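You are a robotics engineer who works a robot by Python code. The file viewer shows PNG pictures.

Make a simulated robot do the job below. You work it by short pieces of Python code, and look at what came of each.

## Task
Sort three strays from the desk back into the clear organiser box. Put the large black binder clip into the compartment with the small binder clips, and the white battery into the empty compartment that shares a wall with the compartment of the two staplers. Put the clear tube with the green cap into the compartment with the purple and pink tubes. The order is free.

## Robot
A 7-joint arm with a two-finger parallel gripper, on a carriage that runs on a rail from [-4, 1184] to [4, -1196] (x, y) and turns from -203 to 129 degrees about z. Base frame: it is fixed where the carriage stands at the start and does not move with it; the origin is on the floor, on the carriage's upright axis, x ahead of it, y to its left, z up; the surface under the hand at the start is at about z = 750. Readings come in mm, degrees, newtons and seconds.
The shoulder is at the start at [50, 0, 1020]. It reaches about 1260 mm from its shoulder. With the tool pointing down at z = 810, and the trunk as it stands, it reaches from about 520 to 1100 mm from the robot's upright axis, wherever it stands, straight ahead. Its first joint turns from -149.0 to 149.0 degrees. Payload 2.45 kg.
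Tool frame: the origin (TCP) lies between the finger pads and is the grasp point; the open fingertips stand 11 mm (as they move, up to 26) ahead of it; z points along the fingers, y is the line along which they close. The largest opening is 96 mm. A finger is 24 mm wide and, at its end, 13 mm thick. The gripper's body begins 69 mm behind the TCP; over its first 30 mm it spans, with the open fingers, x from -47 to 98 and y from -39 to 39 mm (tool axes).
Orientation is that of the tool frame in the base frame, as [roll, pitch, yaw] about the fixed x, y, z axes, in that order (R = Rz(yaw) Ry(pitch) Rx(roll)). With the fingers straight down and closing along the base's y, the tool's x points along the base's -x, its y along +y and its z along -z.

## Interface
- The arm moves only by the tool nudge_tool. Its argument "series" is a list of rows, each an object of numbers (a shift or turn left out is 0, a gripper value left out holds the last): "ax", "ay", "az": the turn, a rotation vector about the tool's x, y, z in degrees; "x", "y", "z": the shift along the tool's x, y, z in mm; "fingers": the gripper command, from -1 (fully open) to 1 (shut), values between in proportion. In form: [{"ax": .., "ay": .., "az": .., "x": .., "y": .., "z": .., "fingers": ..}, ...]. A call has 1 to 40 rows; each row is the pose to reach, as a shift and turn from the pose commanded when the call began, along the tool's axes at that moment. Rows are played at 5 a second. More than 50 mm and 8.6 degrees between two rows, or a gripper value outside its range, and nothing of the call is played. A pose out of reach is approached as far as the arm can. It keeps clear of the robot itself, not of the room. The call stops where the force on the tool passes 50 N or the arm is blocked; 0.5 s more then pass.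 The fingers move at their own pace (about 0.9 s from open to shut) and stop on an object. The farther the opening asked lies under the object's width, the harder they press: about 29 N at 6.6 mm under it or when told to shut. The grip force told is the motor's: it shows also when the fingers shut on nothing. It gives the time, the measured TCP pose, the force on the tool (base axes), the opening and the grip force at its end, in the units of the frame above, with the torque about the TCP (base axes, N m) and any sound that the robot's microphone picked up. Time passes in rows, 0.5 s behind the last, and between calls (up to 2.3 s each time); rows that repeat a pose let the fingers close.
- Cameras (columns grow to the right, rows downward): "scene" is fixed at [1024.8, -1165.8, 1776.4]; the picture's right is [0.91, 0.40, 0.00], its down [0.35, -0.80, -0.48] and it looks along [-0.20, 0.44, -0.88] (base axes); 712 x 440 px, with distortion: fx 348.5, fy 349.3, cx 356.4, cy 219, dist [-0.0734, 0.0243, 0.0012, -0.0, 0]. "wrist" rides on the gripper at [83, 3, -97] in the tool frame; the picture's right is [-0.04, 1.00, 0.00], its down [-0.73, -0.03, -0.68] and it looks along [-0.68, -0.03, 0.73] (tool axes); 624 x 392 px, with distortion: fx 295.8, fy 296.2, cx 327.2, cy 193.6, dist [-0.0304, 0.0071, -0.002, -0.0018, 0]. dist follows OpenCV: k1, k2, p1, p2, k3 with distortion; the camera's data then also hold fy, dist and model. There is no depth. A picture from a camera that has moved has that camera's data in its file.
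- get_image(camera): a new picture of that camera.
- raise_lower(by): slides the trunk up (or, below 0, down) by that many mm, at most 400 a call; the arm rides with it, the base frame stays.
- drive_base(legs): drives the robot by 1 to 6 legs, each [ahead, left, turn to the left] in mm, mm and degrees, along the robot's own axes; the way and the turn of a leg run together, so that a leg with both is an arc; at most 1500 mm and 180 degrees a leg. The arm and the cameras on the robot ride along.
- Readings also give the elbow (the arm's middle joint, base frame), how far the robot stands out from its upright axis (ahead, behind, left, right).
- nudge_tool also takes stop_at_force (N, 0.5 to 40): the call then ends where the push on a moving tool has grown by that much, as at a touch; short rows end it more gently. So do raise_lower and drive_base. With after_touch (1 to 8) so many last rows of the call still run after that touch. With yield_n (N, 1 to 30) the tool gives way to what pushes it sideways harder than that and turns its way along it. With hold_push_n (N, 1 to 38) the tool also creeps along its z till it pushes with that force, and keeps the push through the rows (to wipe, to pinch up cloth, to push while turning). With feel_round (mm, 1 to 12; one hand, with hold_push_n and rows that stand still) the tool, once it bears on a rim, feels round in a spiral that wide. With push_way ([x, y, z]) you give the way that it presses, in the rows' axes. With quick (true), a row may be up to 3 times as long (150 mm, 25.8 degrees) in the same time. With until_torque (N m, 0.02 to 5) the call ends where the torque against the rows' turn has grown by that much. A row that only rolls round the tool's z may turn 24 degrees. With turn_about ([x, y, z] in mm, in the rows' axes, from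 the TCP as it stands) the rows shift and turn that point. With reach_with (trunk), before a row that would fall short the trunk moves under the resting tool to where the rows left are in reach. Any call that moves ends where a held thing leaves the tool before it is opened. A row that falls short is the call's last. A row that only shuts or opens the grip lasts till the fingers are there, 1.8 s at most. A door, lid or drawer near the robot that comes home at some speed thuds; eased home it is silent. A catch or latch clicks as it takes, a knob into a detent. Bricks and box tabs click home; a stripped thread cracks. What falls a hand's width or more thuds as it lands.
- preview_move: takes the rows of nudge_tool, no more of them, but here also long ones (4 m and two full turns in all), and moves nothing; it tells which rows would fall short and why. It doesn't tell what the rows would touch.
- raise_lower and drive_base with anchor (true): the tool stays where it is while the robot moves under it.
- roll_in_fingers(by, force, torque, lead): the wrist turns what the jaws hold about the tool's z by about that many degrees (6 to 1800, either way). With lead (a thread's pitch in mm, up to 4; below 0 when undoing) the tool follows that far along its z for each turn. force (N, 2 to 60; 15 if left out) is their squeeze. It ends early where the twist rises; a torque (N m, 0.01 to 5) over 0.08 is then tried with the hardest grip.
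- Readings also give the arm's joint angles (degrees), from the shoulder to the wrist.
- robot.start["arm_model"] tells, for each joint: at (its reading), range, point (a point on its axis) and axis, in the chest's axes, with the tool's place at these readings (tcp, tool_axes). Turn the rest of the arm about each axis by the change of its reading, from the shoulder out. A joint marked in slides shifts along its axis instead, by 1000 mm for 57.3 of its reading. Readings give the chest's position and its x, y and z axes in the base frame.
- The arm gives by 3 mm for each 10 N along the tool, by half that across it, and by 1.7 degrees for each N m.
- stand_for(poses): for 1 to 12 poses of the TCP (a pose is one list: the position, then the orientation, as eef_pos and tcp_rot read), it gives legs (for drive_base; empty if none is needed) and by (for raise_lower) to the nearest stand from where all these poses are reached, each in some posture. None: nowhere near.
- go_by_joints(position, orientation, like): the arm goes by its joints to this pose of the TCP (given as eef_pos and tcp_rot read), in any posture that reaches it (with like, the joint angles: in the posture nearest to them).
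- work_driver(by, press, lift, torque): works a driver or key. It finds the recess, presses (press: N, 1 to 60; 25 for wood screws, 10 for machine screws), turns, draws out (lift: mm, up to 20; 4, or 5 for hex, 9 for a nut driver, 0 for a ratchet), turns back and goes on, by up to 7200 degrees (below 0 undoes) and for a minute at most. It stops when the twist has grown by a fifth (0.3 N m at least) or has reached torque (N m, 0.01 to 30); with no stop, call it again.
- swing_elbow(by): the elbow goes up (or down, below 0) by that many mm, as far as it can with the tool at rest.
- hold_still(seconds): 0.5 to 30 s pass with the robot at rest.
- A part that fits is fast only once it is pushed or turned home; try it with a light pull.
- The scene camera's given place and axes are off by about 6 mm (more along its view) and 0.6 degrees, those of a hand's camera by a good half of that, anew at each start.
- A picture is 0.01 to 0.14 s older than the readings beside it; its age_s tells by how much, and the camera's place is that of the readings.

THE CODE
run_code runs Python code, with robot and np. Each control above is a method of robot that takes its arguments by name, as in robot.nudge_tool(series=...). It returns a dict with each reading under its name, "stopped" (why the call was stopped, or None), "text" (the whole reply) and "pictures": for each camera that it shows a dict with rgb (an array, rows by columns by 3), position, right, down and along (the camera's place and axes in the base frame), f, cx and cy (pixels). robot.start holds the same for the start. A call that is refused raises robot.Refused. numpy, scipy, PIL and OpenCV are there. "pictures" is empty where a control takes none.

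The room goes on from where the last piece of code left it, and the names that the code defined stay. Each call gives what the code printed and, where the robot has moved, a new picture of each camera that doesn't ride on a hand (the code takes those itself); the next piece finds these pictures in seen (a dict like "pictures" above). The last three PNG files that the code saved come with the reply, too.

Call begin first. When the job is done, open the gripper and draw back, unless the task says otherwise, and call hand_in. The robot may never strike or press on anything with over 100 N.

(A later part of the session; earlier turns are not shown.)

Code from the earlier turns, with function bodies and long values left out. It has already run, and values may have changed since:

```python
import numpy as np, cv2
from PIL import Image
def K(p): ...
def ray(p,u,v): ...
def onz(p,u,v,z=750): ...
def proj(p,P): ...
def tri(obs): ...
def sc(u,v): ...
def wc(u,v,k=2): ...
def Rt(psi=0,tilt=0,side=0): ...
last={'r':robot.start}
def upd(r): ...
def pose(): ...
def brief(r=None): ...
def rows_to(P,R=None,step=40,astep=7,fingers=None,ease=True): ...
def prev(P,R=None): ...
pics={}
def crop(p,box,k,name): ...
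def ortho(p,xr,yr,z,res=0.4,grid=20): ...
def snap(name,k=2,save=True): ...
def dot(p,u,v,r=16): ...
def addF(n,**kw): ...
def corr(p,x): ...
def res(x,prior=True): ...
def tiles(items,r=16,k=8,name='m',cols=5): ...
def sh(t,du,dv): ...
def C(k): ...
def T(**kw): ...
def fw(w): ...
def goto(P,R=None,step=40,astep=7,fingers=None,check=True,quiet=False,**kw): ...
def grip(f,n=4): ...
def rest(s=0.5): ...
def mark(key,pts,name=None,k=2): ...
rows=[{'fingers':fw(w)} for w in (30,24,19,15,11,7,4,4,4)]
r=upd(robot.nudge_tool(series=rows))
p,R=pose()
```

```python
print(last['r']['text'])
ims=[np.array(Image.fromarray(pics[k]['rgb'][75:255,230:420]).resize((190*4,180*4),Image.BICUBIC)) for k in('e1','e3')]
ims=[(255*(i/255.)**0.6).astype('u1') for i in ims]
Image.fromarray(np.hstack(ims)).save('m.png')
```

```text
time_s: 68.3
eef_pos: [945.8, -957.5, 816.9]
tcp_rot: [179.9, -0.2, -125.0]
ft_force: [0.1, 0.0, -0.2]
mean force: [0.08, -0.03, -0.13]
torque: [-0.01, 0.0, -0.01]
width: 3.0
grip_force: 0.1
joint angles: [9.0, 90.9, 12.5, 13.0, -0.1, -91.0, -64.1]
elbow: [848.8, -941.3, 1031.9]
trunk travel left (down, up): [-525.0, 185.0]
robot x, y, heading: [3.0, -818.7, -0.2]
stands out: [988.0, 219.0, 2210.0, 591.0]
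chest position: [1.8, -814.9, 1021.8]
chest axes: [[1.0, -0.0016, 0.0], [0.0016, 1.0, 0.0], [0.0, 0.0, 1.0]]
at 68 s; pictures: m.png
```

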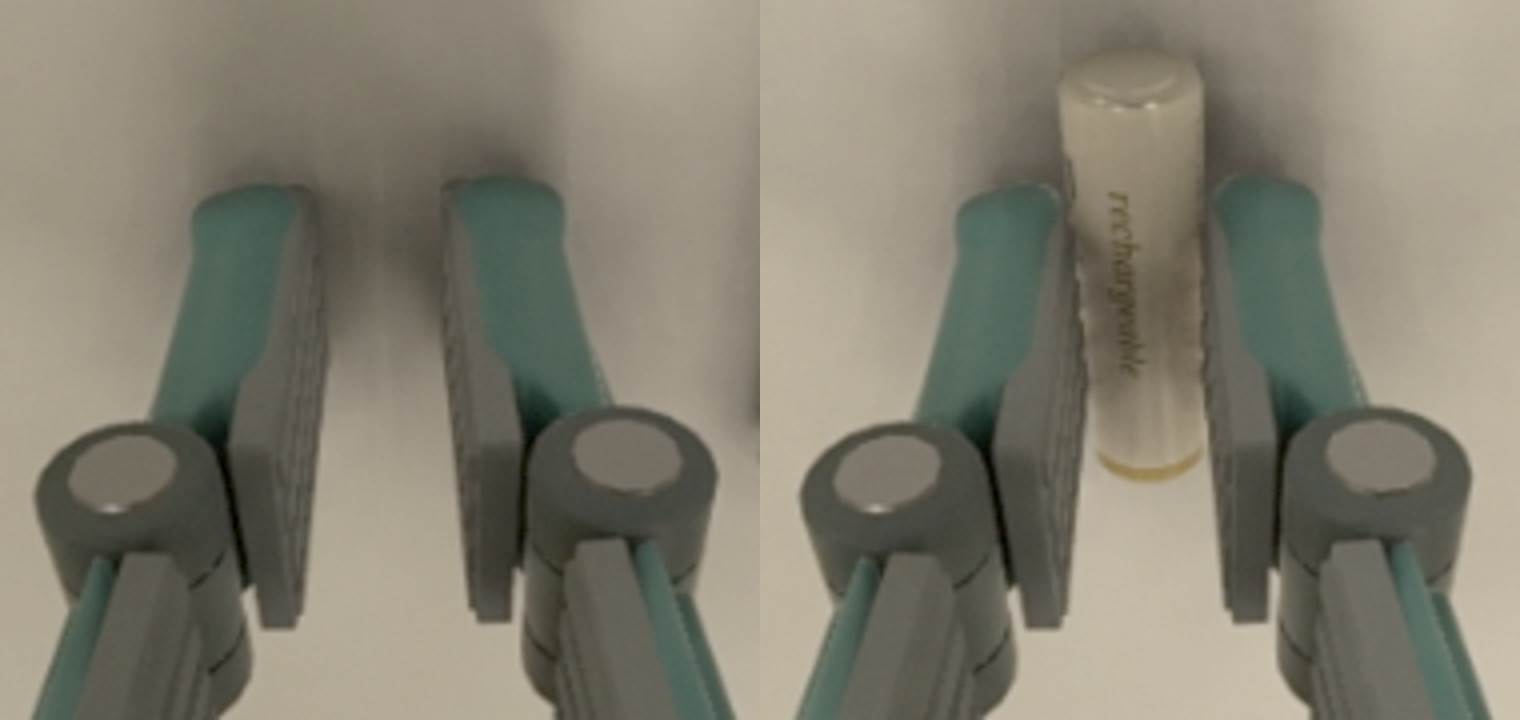

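```python
grip(fw(32)); rest(); snap('e5',save=False)
crop(pics['e5'],(270,30,390,170),6,'m')
a=onz(C('e4'),*wc(640,100),757); b=onz(C('e4'),*wc(650,279),757); print(a,b,(a+b)/2,np.degrees(np.arctan2(*(b-a)[[1,0]])))
```

```text
{'stopped': None, 'eef_pos': [945.3, -957.5, 819.2], 'tcp_rot': [179.9, -0.2, -125.0], 'ft_force': [0.1, -0.2, 0.5], 'width': 32.0, 'grip_force': 0.0, 'joint angles': [9.0, 91.0, 12.5, 13.0, -0.1, -91.1, -64.1]} []
[ 930.7 -983.8  757. ] [ 960.4 -941.6  757. ] [ 945.6 -962.7  757. ] 54.83348306807354
at 70 s; pictures: scene, m.png
```

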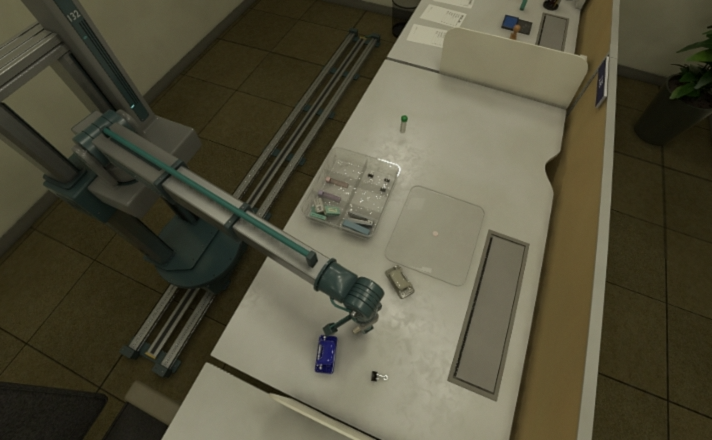

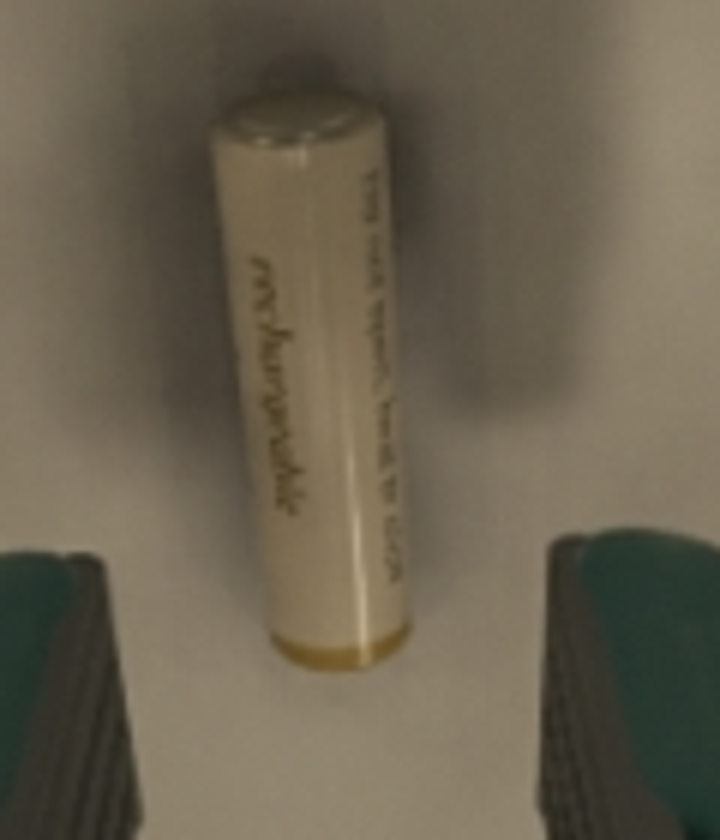

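```python
def cp(box,k,u,v): return (box[0]+(u+.5)/k-.5,box[1]+(v+.5)/k-.5)
a=onz(C('e5'),*cp((270,30),6,299,122),757); b=onz(C('e5'),*cp((270,30),6,342,625),757); B=(a+b)/2; print(a,b,B,np.degrees(np.arctan2(*(b-a)[[1,0]])))
goto([B[0],B[1],790],Rt(55,0),step=10)
goto([B[0],B[1],781],Rt(55,0),step=3,fingers=fw(24))
goto([B[0],B[1],772],Rt(55,0),step=0.7,stop_at_force=2.5)
rest(); brief(); snap('e6',save=False)
rows=[{'fingers':fw(w)} for w in (20,17,14,12,10.5,10.5,10.5)]
r=upd(robot.nudge_tool(series=rows)); brief()
snap('e7',save=False)
r=upd(robot.nudge_tool(series=[{'z':-z} for z in (1,2,3,4,5,6)])); brief()
ks=['e6','e7']
for i in range(4):
    snap('f%d'%i,save=False); ks.append('f%d'%i); r=rest(1.5); print(r['width'],r['grip_force'],r['eef_pos'])
def strip(ks,box=(270,60,390,220),k=3,cols=3,name='m'):
    x0,y0,x1,y1=box
    ims=[np.array(Image.fromarray(pics[q]['rgb'][y0:y1,x0:x1]).resize(((x1-x0)*k,(y1-y0)*k),Image.BICUBIC)) for q in ks]
    ims=[(255*(i/255.)**0.7).astype('u1') for i in ims]
    while len(ims)%cols: ims.append(np.zeros_like(ims[0]))
    Image.fromarray(np.vstack([np.hstack(ims[i:i+cols]) for i in range(0,len(ims),cols)])).save(name+'.png')
strip(ks)
```

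```text
[ 930.4 -985.4  757. ] [ 956.8 -945.6  757. ] [ 943.6 -965.5  757. ] 56.512476828140976
{'stopped': None, 'eef_pos': [944.0, -965.6, 788.8], 'tcp_rot': [179.9, -0.1, -124.8], 'ft_force': [0.8, 0.4, 0.3], 'width': 32.0, 'grip_force': 0.0, 'joint angles': [9.5, 89.1, 12.5, 13.0, -0.1, -89.2, -64.6]} []
{'stopped': None, 'eef_pos': [943.9, -966.4, 781.7], 'tcp_rot': [-179.9, 0.2, -124.9], 'ft_force': [-0.1, 1.3, -0.2], 'width': 23.7, 'grip_force': 0.1, 'joint angles': [9.5, 88.6, 12.5, 13.0, 0.1, -88.5, -64.7]} []
{'stopped': "stopped in row 13: the force on the tool changed by as much as was asked; the commanded pose now lies on the row's line, as far along as the tool got", 'eef_pos': [943.7, -965.8, 777.2], 'tcp_rot': [-179.9, 0.1, -124.9], 'ft_force': [0.4, 0.1, 0.4], 'width': 23.7, 'grip_force': 0.1, 'joint angles': [9.5, 88.3, 12.5, 13.0, 0.1, -88.1, -64.6]} []
{'stopped': None, 'eef_pos': [943.7, -965.8, 777.2], 'tcp_rot': [-179.9, 0.2, -124.9], 'ft_force': [0.0, -0.8, 0.1], 'width': 23.7, 'grip_force': 0.0, 'joint angles': [9.5, 88.3, 12.5, 12.9, 0.1, -88.1, -64.6]} []
{'stopped': None, 'eef_pos': [943.7, -965.8, 777.2], 'tcp_rot': [-180.0, 0.2, -125.4], 'ft_force': [0.2, -0.1, 0.5], 'width': 14.0, 'grip_force': 11.0, 'joint angles': [9.5, 88.3, 12.5, 13.0, 0.1, -88.1, -64.2]} []
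{'stopped': None, 'eef_pos': [943.1, -964.2, 782.1], 'tcp_rot': [-180.0, 0.1, -125.4], 'ft_force': [-0.2, -0.2, -1.1], 'width': 14.0, 'grip_force': 11.5, 'joint angles': [9.5, 88.6, 12.4, 12.9, 0.1, -88.5, -64.1]} []
14.0 11.0 [943.1, -964.2, 782.2]
14.0 11.0 [943.1, -964.2, 782.2]
14.0 11.3 [943.1, -964.2, 782.2]
14.0 11.0 [943.1, -964.2, 782.2]
at 86 s; pictures: scene, m.png
```

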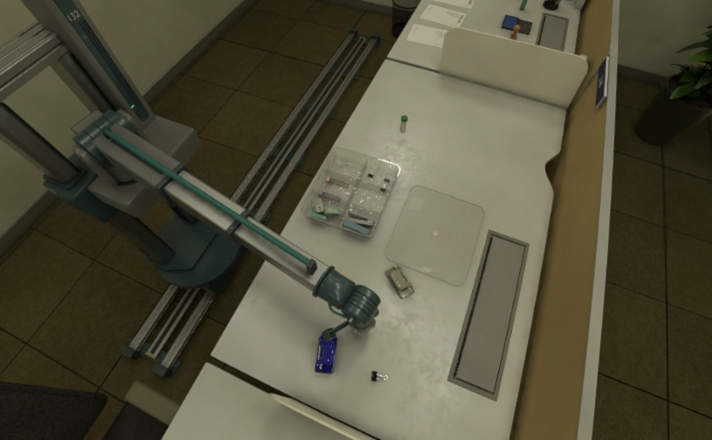

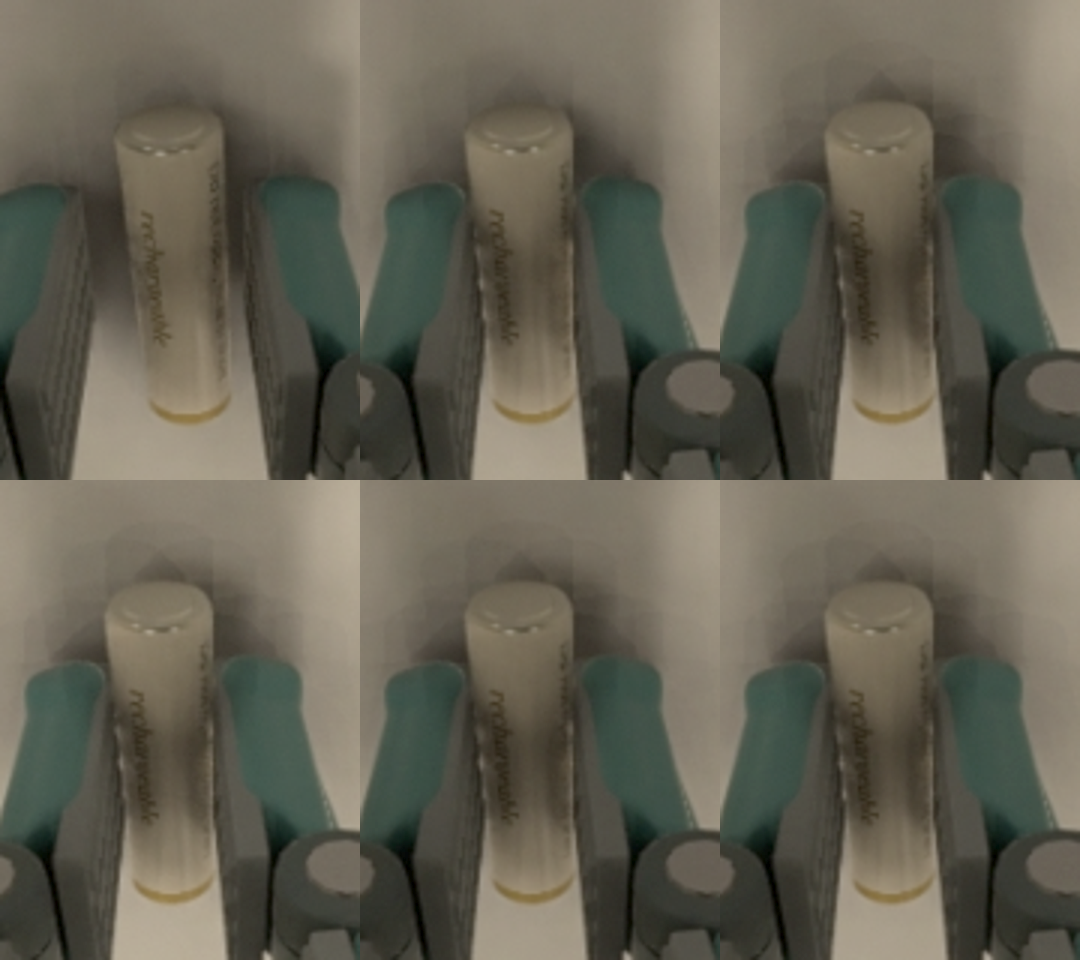

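```python
def mf(r):
    return np.array(r.get('mean force',r['ft_force']))
def dz(d,n=1,**kw):
    # move down by d along base -z, relative to the commanded pose
    p,R=pose(); v=R.T@np.array([0,0,-d])
    rows=[dict(x=float(v[0]*t),y=float(v[1]*t),z=float(v[2]*t)) for t in np.arange(1,n+1)/n]
    return upd(robot.nudge_tool(series=rows,**kw))
r=dz(5.5,4); r=rest(); print(r['eef_pos'],mf(r))
grip(fw(20),3)
for i in range(6):
    r=dz(0.6); r=rest(0.6); print(r['eef_pos'],mf(r))
    if mf(r)[2]>1.0: break
snap('e6',save=False)
rows=[{'fingers':fw(w)} for w in (17,14,12,10,10,10)]
r=upd(robot.nudge_tool(series=rows)); brief(); print(mf(r))
snap('e7',save=False)
r=dz(-7,7); brief()
ks=['e6','e7']
for i in range(4):
    snap('f%d'%i,save=False); ks.append('f%d'%i); r=rest(2); print(r['width'],r['grip_force'],r['eef_pos'],mf(r))
strip(ks)
```

```text
[943.3, -965.9, 776.7] [ 0.2 -0.   0.5]
{'stopped': None, 'eef_pos': [943.2, -965.9, 776.7], 'tcp_rot': [-180.0, 0.2, -125.4], 'ft_force': [0.2, 0.2, 0.5], 'width': 20.4, 'grip_force': 0.1, 'joint angles': [9.5, 88.3, 12.4, 12.9, 0.1, -88.1, -64.1]} []
[943.2, -965.9, 776.7] [0.4 0.2 2.5]
{'stopped': None, 'eef_pos': [943.0, -966.1, 776.5], 'tcp_rot': [-180.0, 0.1, -125.5], 'ft_force': [-1.4, 1.2, 2.8], 'width': 13.8, 'grip_force': 13.2, 'joint angles': [9.5, 88.3, 12.5, 13.0, 0.1, -88.2, -64.1]} []
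[-0.5  0.7  2.3]
{'stopped': None, 'eef_pos': [943.6, -966.7, 782.8], 'tcp_rot': [-180.0, 0.1, -125.5], 'ft_force': [-0.6, -0.6, -0.1], 'width': 13.8, 'grip_force': 14.0, 'joint angles': [9.5, 88.7, 12.5, 12.9, 0.1, -88.6, -64.1]} []
13.8 13.5 [943.6, -966.6, 783.0] [-0.1 -0.1 -0.3]
13.8 13.8 [943.6, -966.7, 783.0] [ 0.  -0.2 -0.4]
13.8 13.4 [943.6, -966.6, 783.0] [-0.1  0.2 -0.3]
13.8 13.2 [943.6, -966.7, 782.9] [ 0.3  0.  -0.3]
at 101 s; pictures: scene, m.png
```

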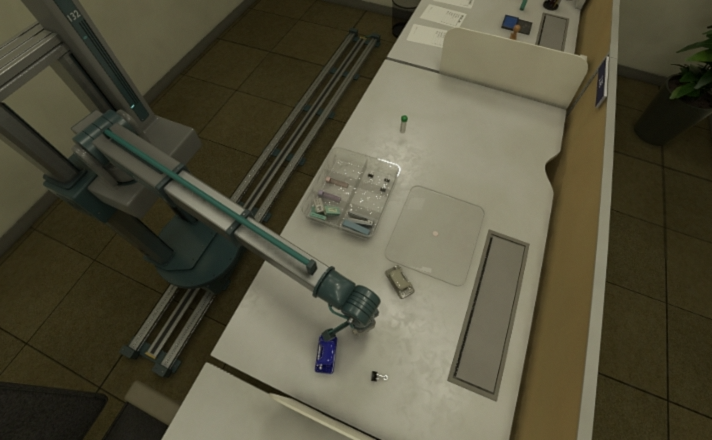

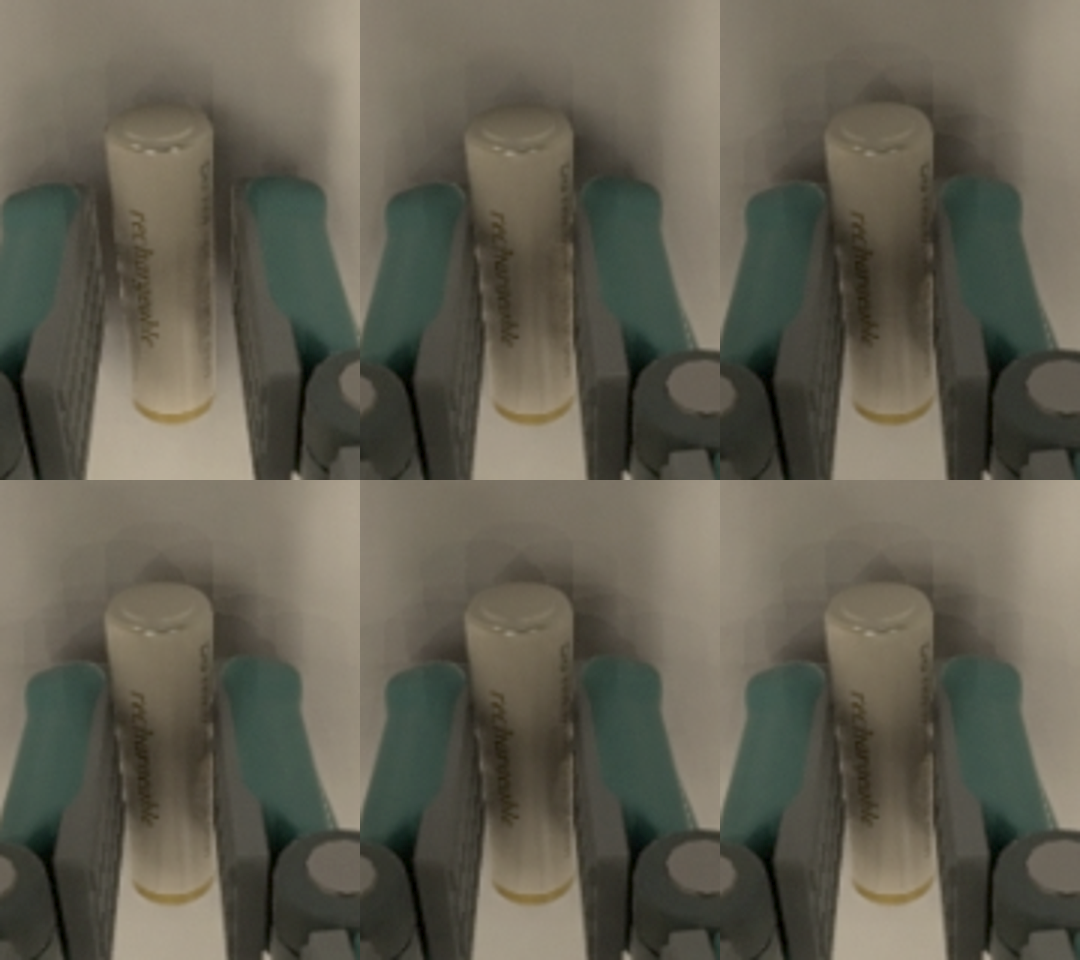

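```python
rows=[]
for i in range(3): rows+=[{'z':-8},{'z':0},{'y':-12,'z':-2},{'y':0},{'x':-12,'z':-2},{'x':0}]
rows+=[{'az':7},{'az':14},{'az':7},{'az':0}]
r=upd(robot.nudge_tool(series=rows)); brief(); snap('f4',save=False)
r=upd(robot.nudge_tool(series=rows)); brief(); snap('f5',save=False)
strip(['f3','f4','f5'],k=4)
def diff(a,b,box=(300,90,350,205)):
    x0,y0,x1,y1=box
    A=cv2.cvtColor(pics[a]['rgb'],cv2.COLOR_RGB2GRAY).astype('f4');Bq=cv2.cvtColor(pics[b]['rgb'],cv2.COLOR_RGB2GRAY).astype('f4')
    return cv2.phaseCorrelate(A[y0:y1,x0:x1],Bq[y0:y1,x0:x1],cv2.createHanningWindow((x1-x0,y1-y0),cv2.CV_32F))
print(diff('f3','f4'),diff('f3','f5'))
```

```text
{'stopped': None, 'eef_pos': [943.6, -965.6, 782.0], 'tcp_rot': [180.0, 0.1, -125.1], 'ft_force': [-0.2, 0.4, -1.0], 'width': 13.8, 'grip_force': 14.2, 'joint angles': [9.5, 88.7, 12.5, 12.9, 0.0, -88.6, -64.4]} []
{'stopped': None, 'eef_pos': [943.1, -965.4, 782.3], 'tcp_rot': [-179.9, 0.0, -125.2], 'ft_force': [0.1, -0.4, -0.2], 'width': 13.8, 'grip_force': 13.4, 'joint angles': [9.5, 88.7, 12.5, 12.9, 0.0, -88.6, -64.3]} []
((0.00461649302755518, 0.053214891437583844), 0.9842930901845296) ((-0.044865534797764894, 0.011027381651850021), 0.9630597613652547)
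at 111 s; pictures: scene, m.png
```

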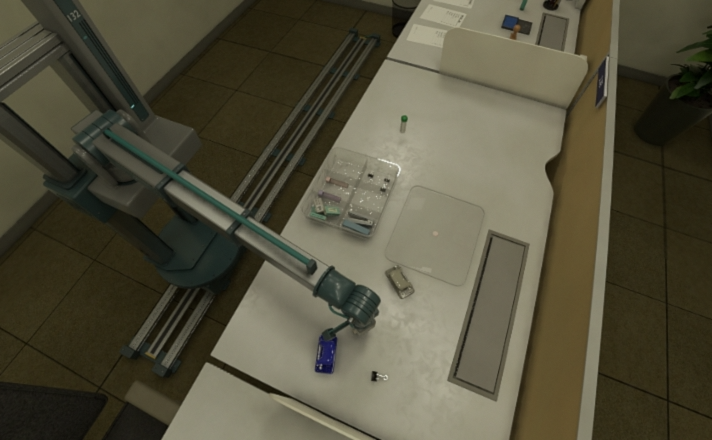

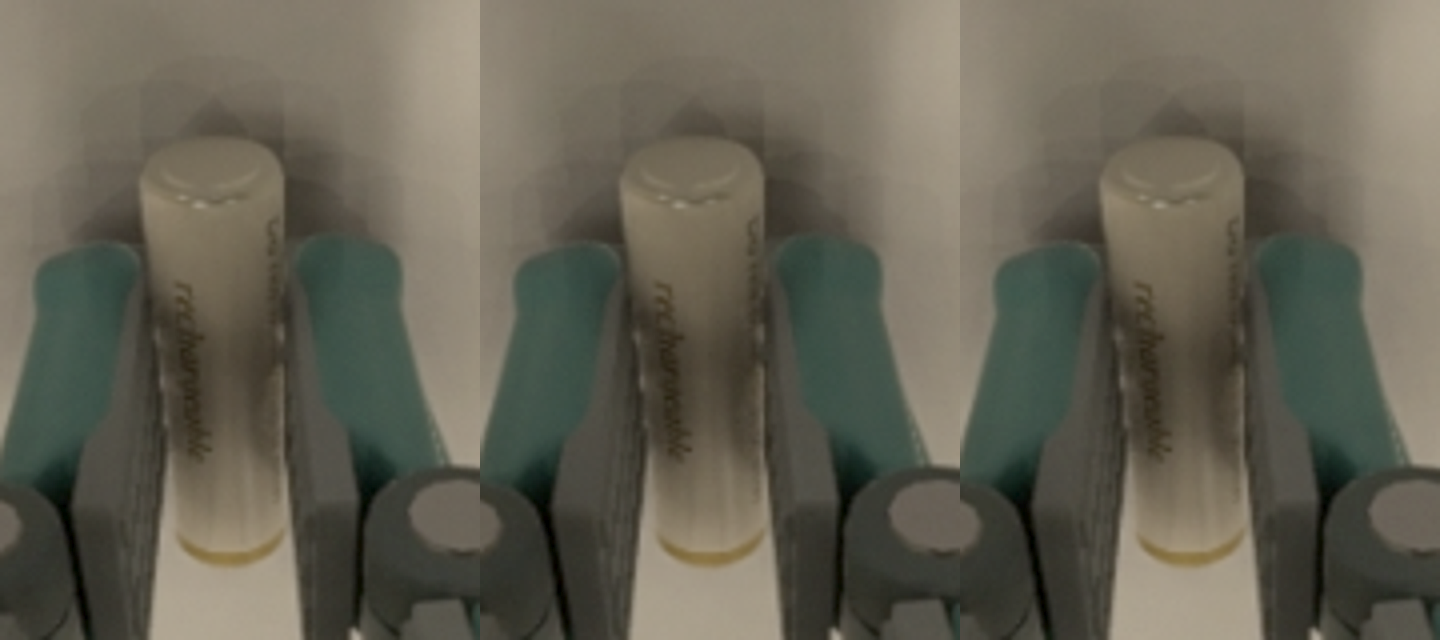

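```python
def held(lo):
    r=last['r']; assert r['stopped'] is None and r['width']>lo and r['grip_force']>5,r['text']
p,R=pose()
goto(p+[0,0,25],R,step=4); held(13)
goto([900,-900,815],Rt(40,0),step=10,astep=3); held(13)
snap('f6',save=False)
goto([860,-820,875],Rt(15,0),step=10,astep=3); held(13)
goto([805,-567,875],Rt(2,0),step=15,astep=3); held(13)
rest(); snap('g0')
mark('g0',[[747,-518,802],[747,-617,802],[868,-515,802],[870,-613,802],[805,-567,752]])
```

```text
{'stopped': None, 'eef_pos': [944.6, -965.9, 807.5], 'tcp_rot': [-179.9, 0.0, -125.1], 'ft_force': [0.2, 0.1, -0.8], 'width': 13.8, 'grip_force': 13.1, 'joint angles': [9.5, 90.3, 12.5, 12.9, 0.0, -90.2, -64.3]} []
{'stopped': None, 'eef_pos': [899.9, -899.4, 814.5], 'tcp_rot': [-179.9, 0.1, -140.1], 'ft_force': [-0.9, -0.6, -0.7], 'width': 13.8, 'grip_force': 13.6, 'joint angles': [5.6, 90.8, 11.0, 11.4, 0.0, -90.7, -45.4]} []
{'stopped': None, 'eef_pos': [860.0, -817.9, 876.3], 'tcp_rot': [179.6, -0.1, -164.9], 'ft_force': [0.6, 0.4, 0.1], 'width': 13.8, 'grip_force': 13.5, 'joint angles': [0.3, 95.1, 9.8, 10.2, 0.3, -95.3, -15.5]} []
{'stopped': None, 'eef_pos': [805.1, -569.9, 872.5], 'tcp_rot': [-179.6, -0.2, -178.0], 'ft_force': [-0.4, 0.0, -0.7], 'width': 13.8, 'grip_force': 13.7, 'joint angles': [-18.3, 95.0, 9.4, 9.8, -0.3, -95.2, 16.1]} []
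at 123 s; pictures: scene, g0.png
```

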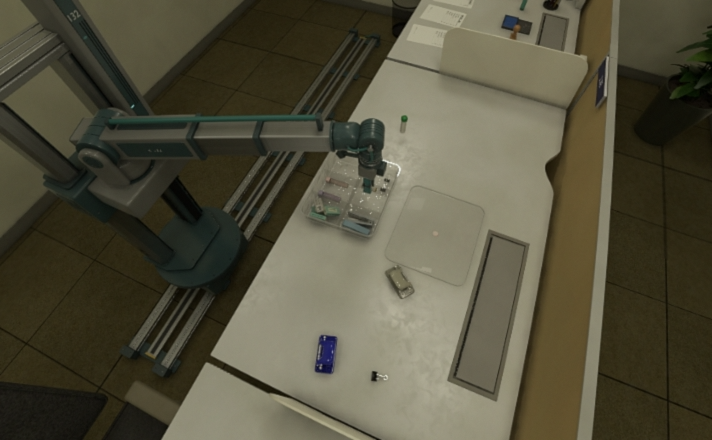

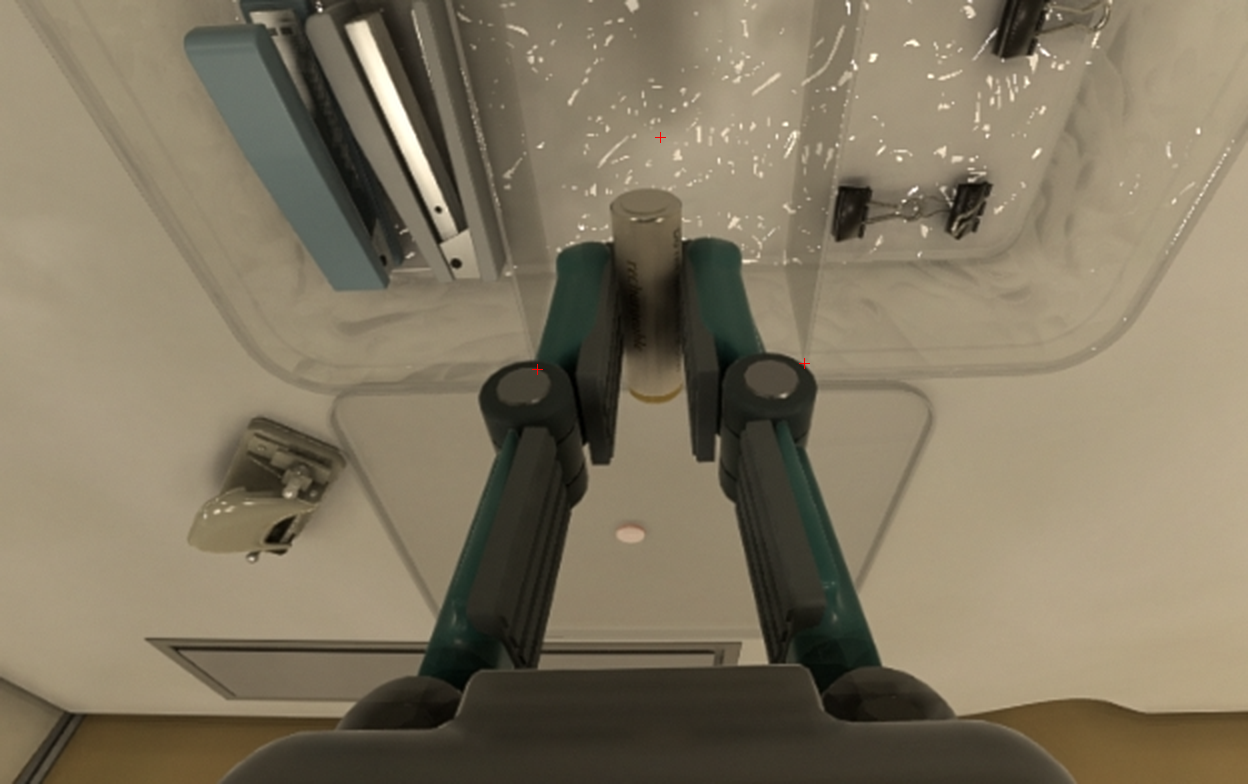

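```python
goto([805,-566,792],Rt(2,0),step=5,stop_at_force=4); held(13)
rest(); snap('g1')
goto([805,-566,772],Rt(2,0),step=0.8,stop_at_force=2.5)
r=rest(); brief(); print(mf(r)); snap('g2')
```

```text
{'stopped': None, 'eef_pos': [805.9, -563.5, 792.7], 'tcp_rot': [-179.8, -0.1, -178.4], 'ft_force': [0.5, -0.6, -0.1], 'width': 13.8, 'grip_force': 13.5, 'joint angles': [-18.6, 89.2, 9.4, 9.8, -0.3, -89.4, 17.0]} []
{'stopped': "stopped in row 23: the force on the tool changed by as much as was asked; the commanded pose now lies on the row's line, as far along as the tool got", 'eef_pos': [805.7, -566.8, 779.3], 'tcp_rot': [179.9, 0.1, -178.2], 'ft_force': [0.3, 0.3, 0.3], 'width': 13.8, 'grip_force': 13.2, 'joint angles': [-18.4, 88.2, 9.3, 9.7, 0.1, -88.1, 16.4]} []
{'stopped': None, 'eef_pos': [805.6, -566.7, 779.3], 'tcp_rot': [179.9, 0.1, -178.2], 'ft_force': [-0.5, 0.1, 0.4], 'width': 13.8, 'grip_force': 13.7, 'joint angles': [-18.4, 88.2, 9.3, 9.7, 0.1, -88.1, 16.4]} []
[-0.4 -0.   0.3]
at 134 s; pictures: scene, g1.png, g2.png
```

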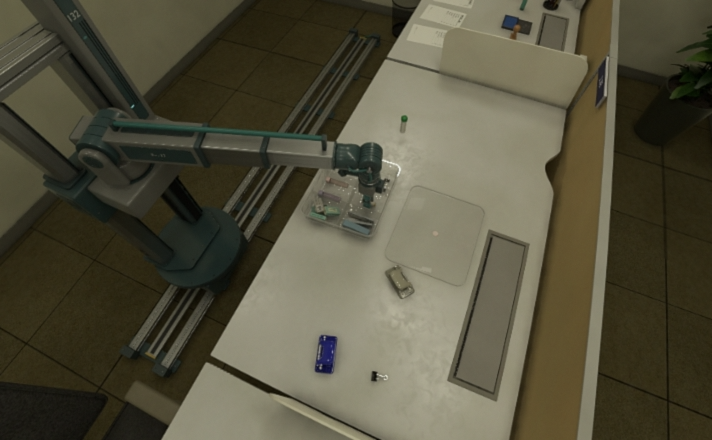

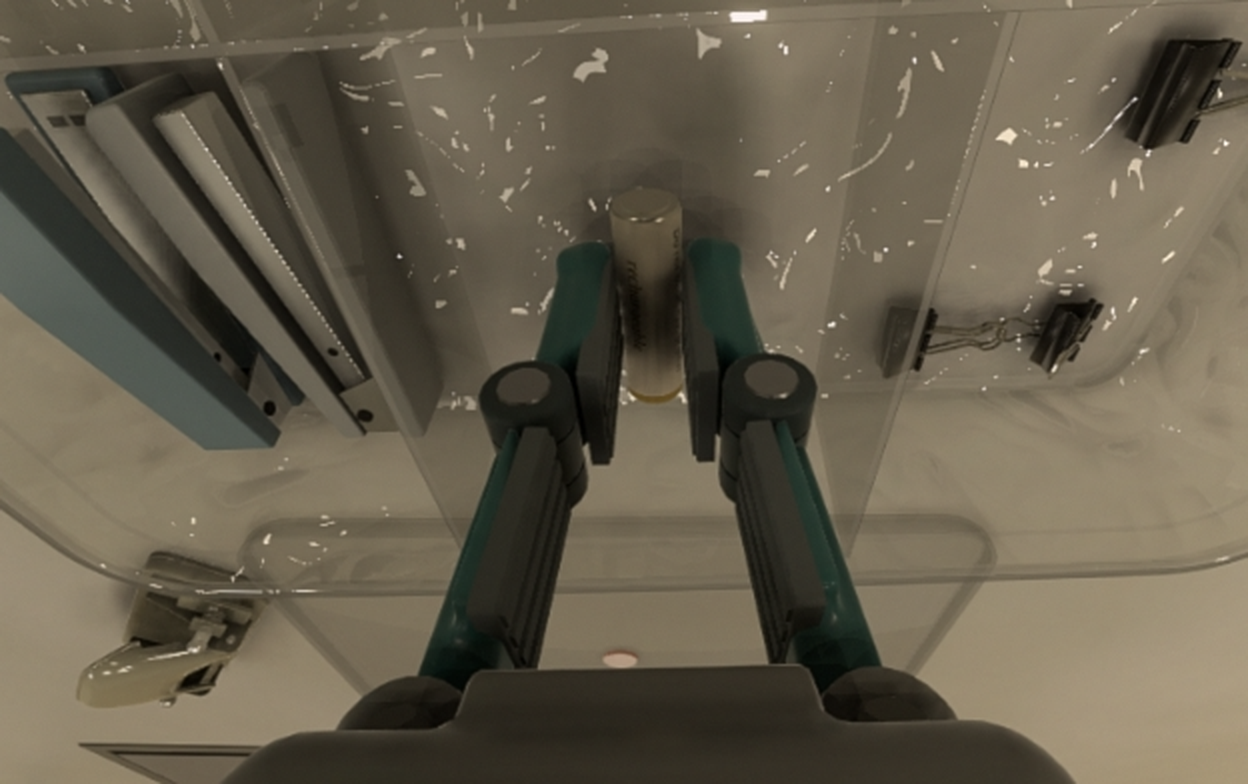

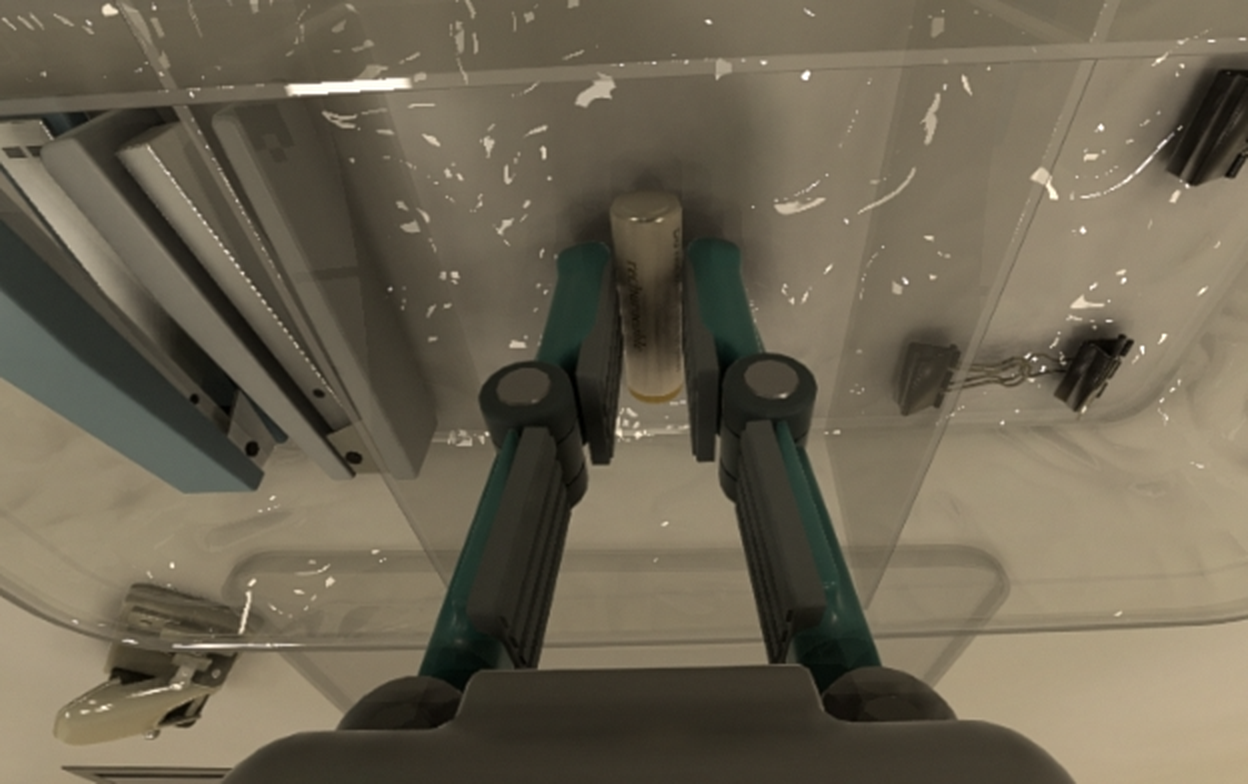

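```python
r=upd(robot.nudge_tool(series=[{'fingers':fw(w)} for w in (14,18,22,26,26)])); brief()
p,R=pose()
goto(p+[0,0,25],R,step=6)
goto(p+[0,0,100],R,step=20)
goto([770,-540,900],Rt(2,10))
rest(); snap('g3')
```

```text
{'stopped': None, 'eef_pos': [805.6, -566.7, 779.5], 'tcp_rot': [179.9, 0.1, -178.2], 'ft_force': [0.3, 0.7, -0.6], 'width': 26.1, 'grip_force': 0.1, 'joint angles': [-18.4, 88.3, 9.3, 9.7, 0.1, -88.2, 16.4]} []
{'stopped': None, 'eef_pos': [803.4, -567.5, 803.6], 'tcp_rot': [179.9, 0.1, -178.2], 'ft_force': [0.3, 0.2, -0.1], 'width': 26.1, 'grip_force': 0.1, 'joint angles': [-18.4, 90.0, 9.3, 9.7, 0.1, -89.9, 16.4]} []
{'stopped': None, 'eef_pos': [805.8, -565.2, 878.6], 'tcp_rot': [179.9, 0.1, -178.2], 'ft_force': [-0.1, -0.3, 0.6], 'width': 26.1, 'grip_force': 0.0, 'joint angles': [-18.4, 95.4, 9.5, 9.9, 0.1, -95.3, 16.4]} []
{'stopped': None, 'eef_pos': [770.5, -540.9, 900.6], 'tcp_rot': [179.9, -9.9, -177.6], 'ft_force': [-0.1, 0.5, 0.1], 'width': 26.1, 'grip_force': 0.1, 'joint angles': [-20.2, 96.7, 9.8, 10.2, 3.2, -105.9, 18.3]} []
at 140 s; pictures: scene, g3.png
```

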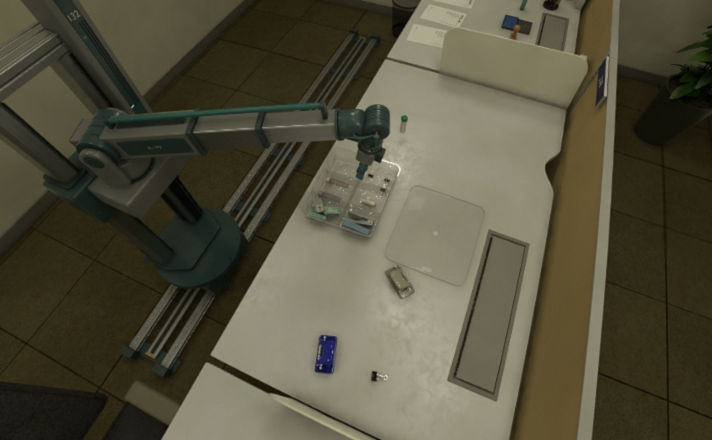

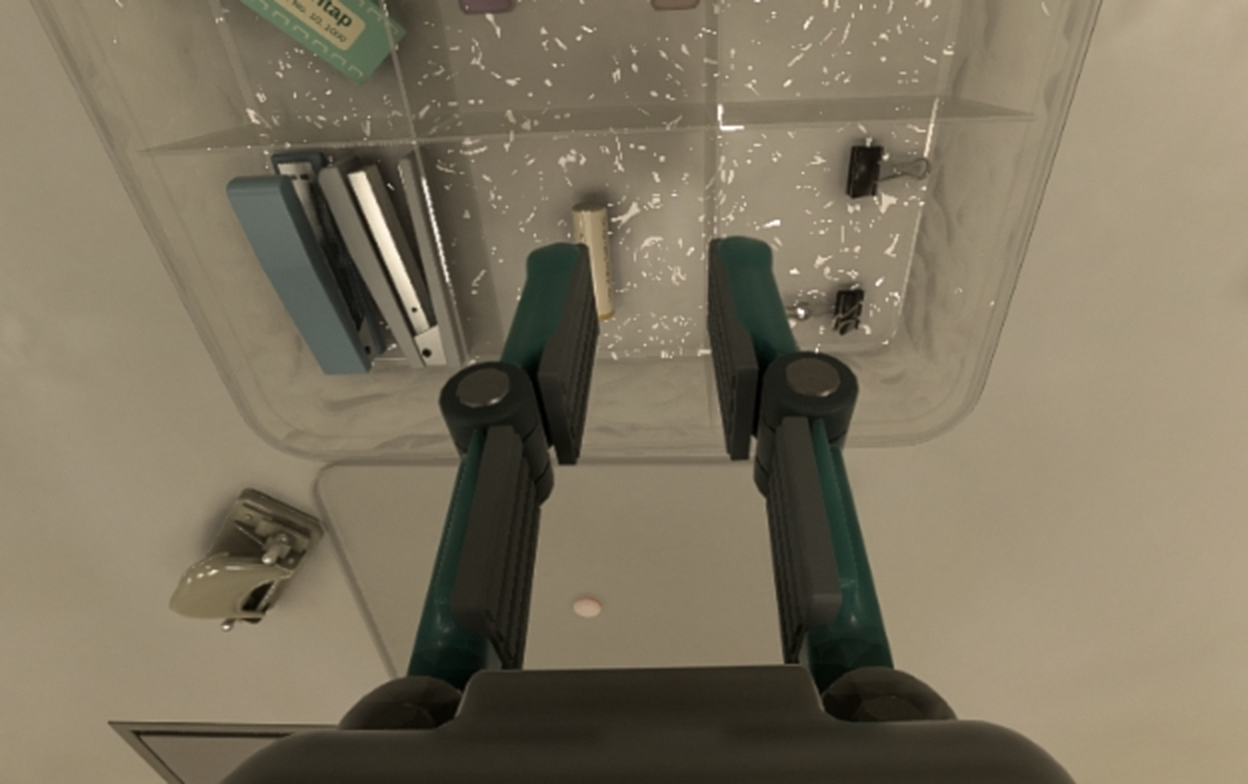

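```python
goto([800,-485,885],Rt(88,25),fingers=-1)
rest(); snap('g4',save=False)
Image.fromarray(np.hstack([ortho(C(k),(730,880),(-540,-400),756,0.25,10) for k in('g4','g3')])).save('o1.png')
goto([900,-800,900],Rt(30,0),fingers=fw(42))
goto([1031,-1070,860],Rt(16,0))
goto([1031,-1070,800],Rt(16,0),step=15)
rest(); snap('h0')
p,R=pose(); mark('h0',[p*[1,1,0]+a*R[:,0]+b*R[:,1]+[0,0,754] for a in(-8.5,8.5) for b in(-12.5,12.5)])
```

```text
{'stopped': None, 'eef_pos': [800.3, -484.5, 885.4], 'tcp_rot': [179.8, -25.1, -92.2], 'ft_force': [1.0, -0.9, -0.8], 'width': 95.7, 'grip_force': 0.0, 'joint angles': [-29.4, 94.1, 11.4, 11.8, -22.0, -106.7, -62.5]} []
{'stopped': None, 'eef_pos': [901.0, -800.2, 902.7], 'tcp_rot': [-179.5, 0.0, -149.9], 'ft_force': [-0.6, 0.8, 0.1], 'width': 42.2, 'grip_force': 0.0, 'joint angles': [-1.2, 96.7, 11.1, 11.4, -0.3, -96.5, -29.0]} []
{'stopped': None, 'eef_pos': [1031.1, -1071.1, 855.7], 'tcp_rot': [179.8, -0.1, -164.1], 'ft_force': [-0.2, 0.0, 1.0], 'width': 42.2, 'grip_force': 0.1, 'joint angles': [14.5, 93.0, 15.7, 16.0, 0.1, -93.2, -30.6]} []
{'stopped': None, 'eef_pos': [1030.2, -1068.4, 802.6], 'tcp_rot': [179.8, -0.1, -164.0], 'ft_force': [-0.6, 0.7, -1.0], 'width': 42.2, 'grip_force': 0.1, 'joint angles': [14.4, 89.9, 15.7, 15.9, 0.1, -90.1, -30.4]} []
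at 152 s; pictures: scene, o1.png, h0.png
```

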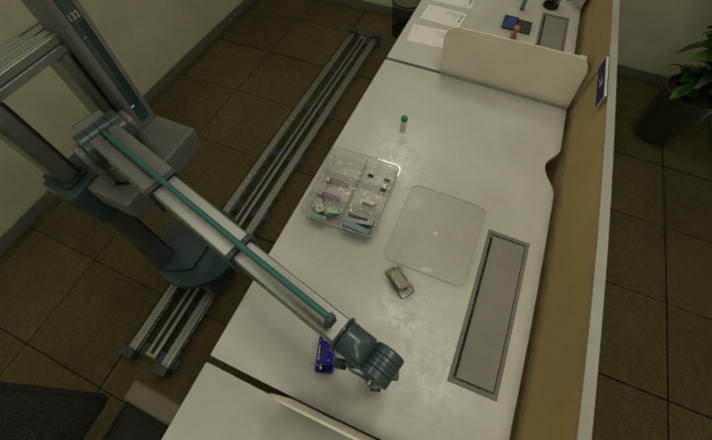

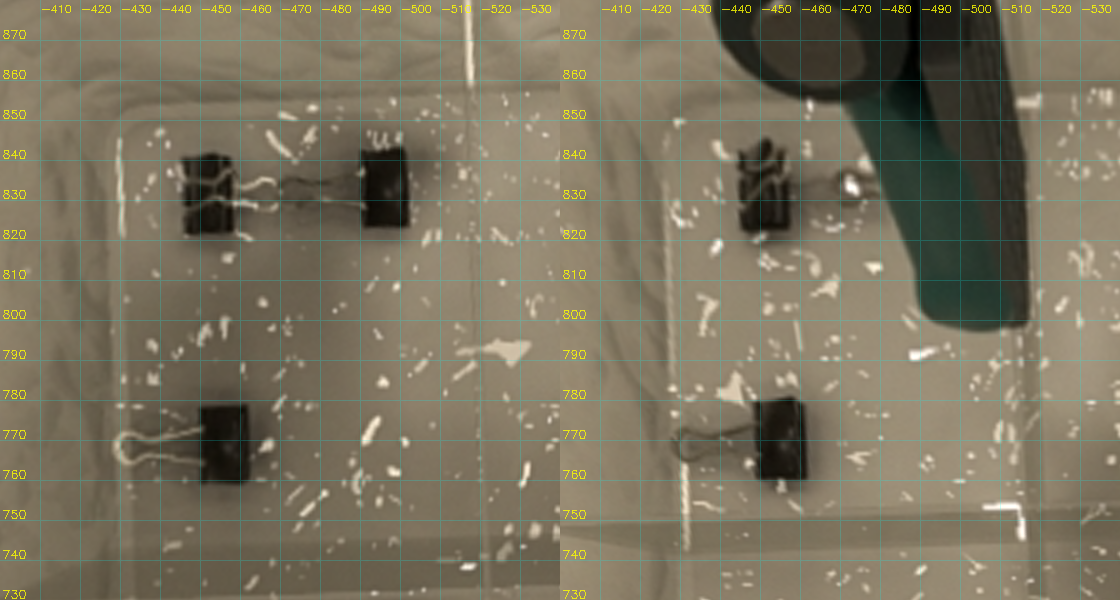

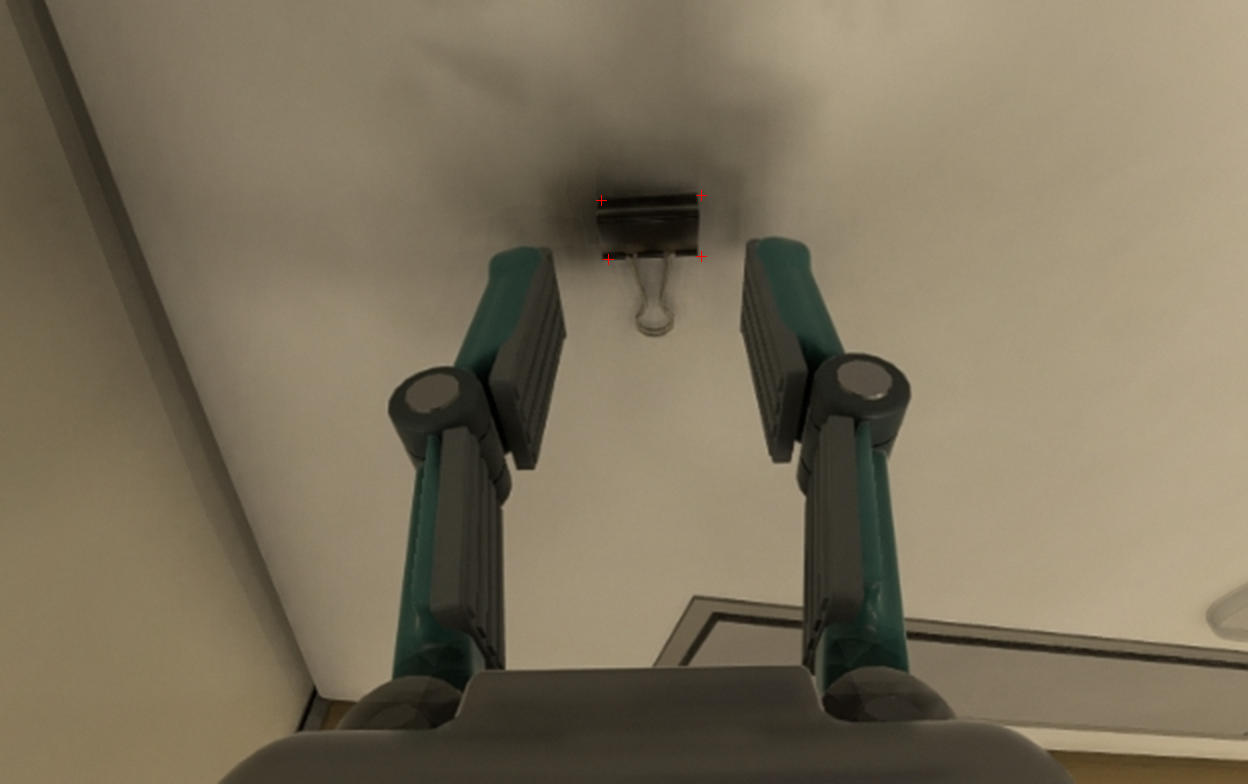

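```python
def settle_down(maxn=8,thr=1.0,st=0.6):
    for i in range(maxn):
        r=dz(st); r=rest(0.6); print(r['eef_pos'],mf(r))
        if mf(r)[2]>thr: return True
r=upd(robot.nudge_tool(series=[{'y':-0.3*t,'x':0.3*t,'z':6*t,'fingers':fw(33)} for t in (1,2,3)])); brief()
r=dz(12,16,stop_at_force=2.5); brief()
settle_down()
snap('h1',save=False)
r=upd(robot.nudge_tool(series=[{'fingers':fw(w)} for w in (30,27,24,21,21,21)])); brief(); print(mf(r))
snap('h2',save=False)
r=dz(-7,7); brief(); snap('h3',save=False)
strip(['h1','h2','h3'],box=(260,70,400,220))
```

```text
{'stopped': None, 'eef_pos': [1031.4, -1068.6, 783.3], 'tcp_rot': [179.8, -0.1, -164.0], 'ft_force': [0.4, 1.0, -0.7], 'width': 32.8, 'grip_force': 0.2, 'joint angles': [14.5, 88.9, 15.7, 15.9, 0.1, -89.1, -30.5]} []
{'stopped': "stopped in row 13: the force on the tool changed by as much as was asked; the commanded pose now lies on the row's line, as far along as the tool got", 'eef_pos': [1030.4, -1068.5, 775.4], 'tcp_rot': [179.9, -0.1, -164.0], 'ft_force': [0.2, 0.2, 1.0], 'width': 33.5, 'grip_force': 0.1, 'joint angles': [14.5, 88.4, 15.7, 15.9, 0.1, -88.6, -30.5]} []
[1030.4, -1068.6, 775.5] [0.2 0.3 0.2]
[1030.3, -1068.5, 775.4] [0.1 0.1 1.8]
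{'stopped': None, 'eef_pos': [1030.1, -1068.7, 775.6], 'tcp_rot': [-180.0, 0.1, -164.0], 'ft_force': [0.4, -0.5, 2.1], 'width': 25.1, 'grip_force': 13.7, 'joint angles': [14.5, 88.4, 15.6, 15.9, 0.0, -88.4, -30.5]} []
[ 0.4 -0.1  2.7]
{'stopped': None, 'eef_pos': [1030.4, -1068.3, 782.2], 'tcp_rot': [-180.0, 0.0, -164.0], 'ft_force': [0.1, 0.0, 0.6], 'width': 25.1, 'grip_force': 14.7, 'joint angles': [14.5, 88.7, 15.6, 15.9, 0.0, -88.7, -30.5]} []
at 161 s; pictures: scene, m.png
```

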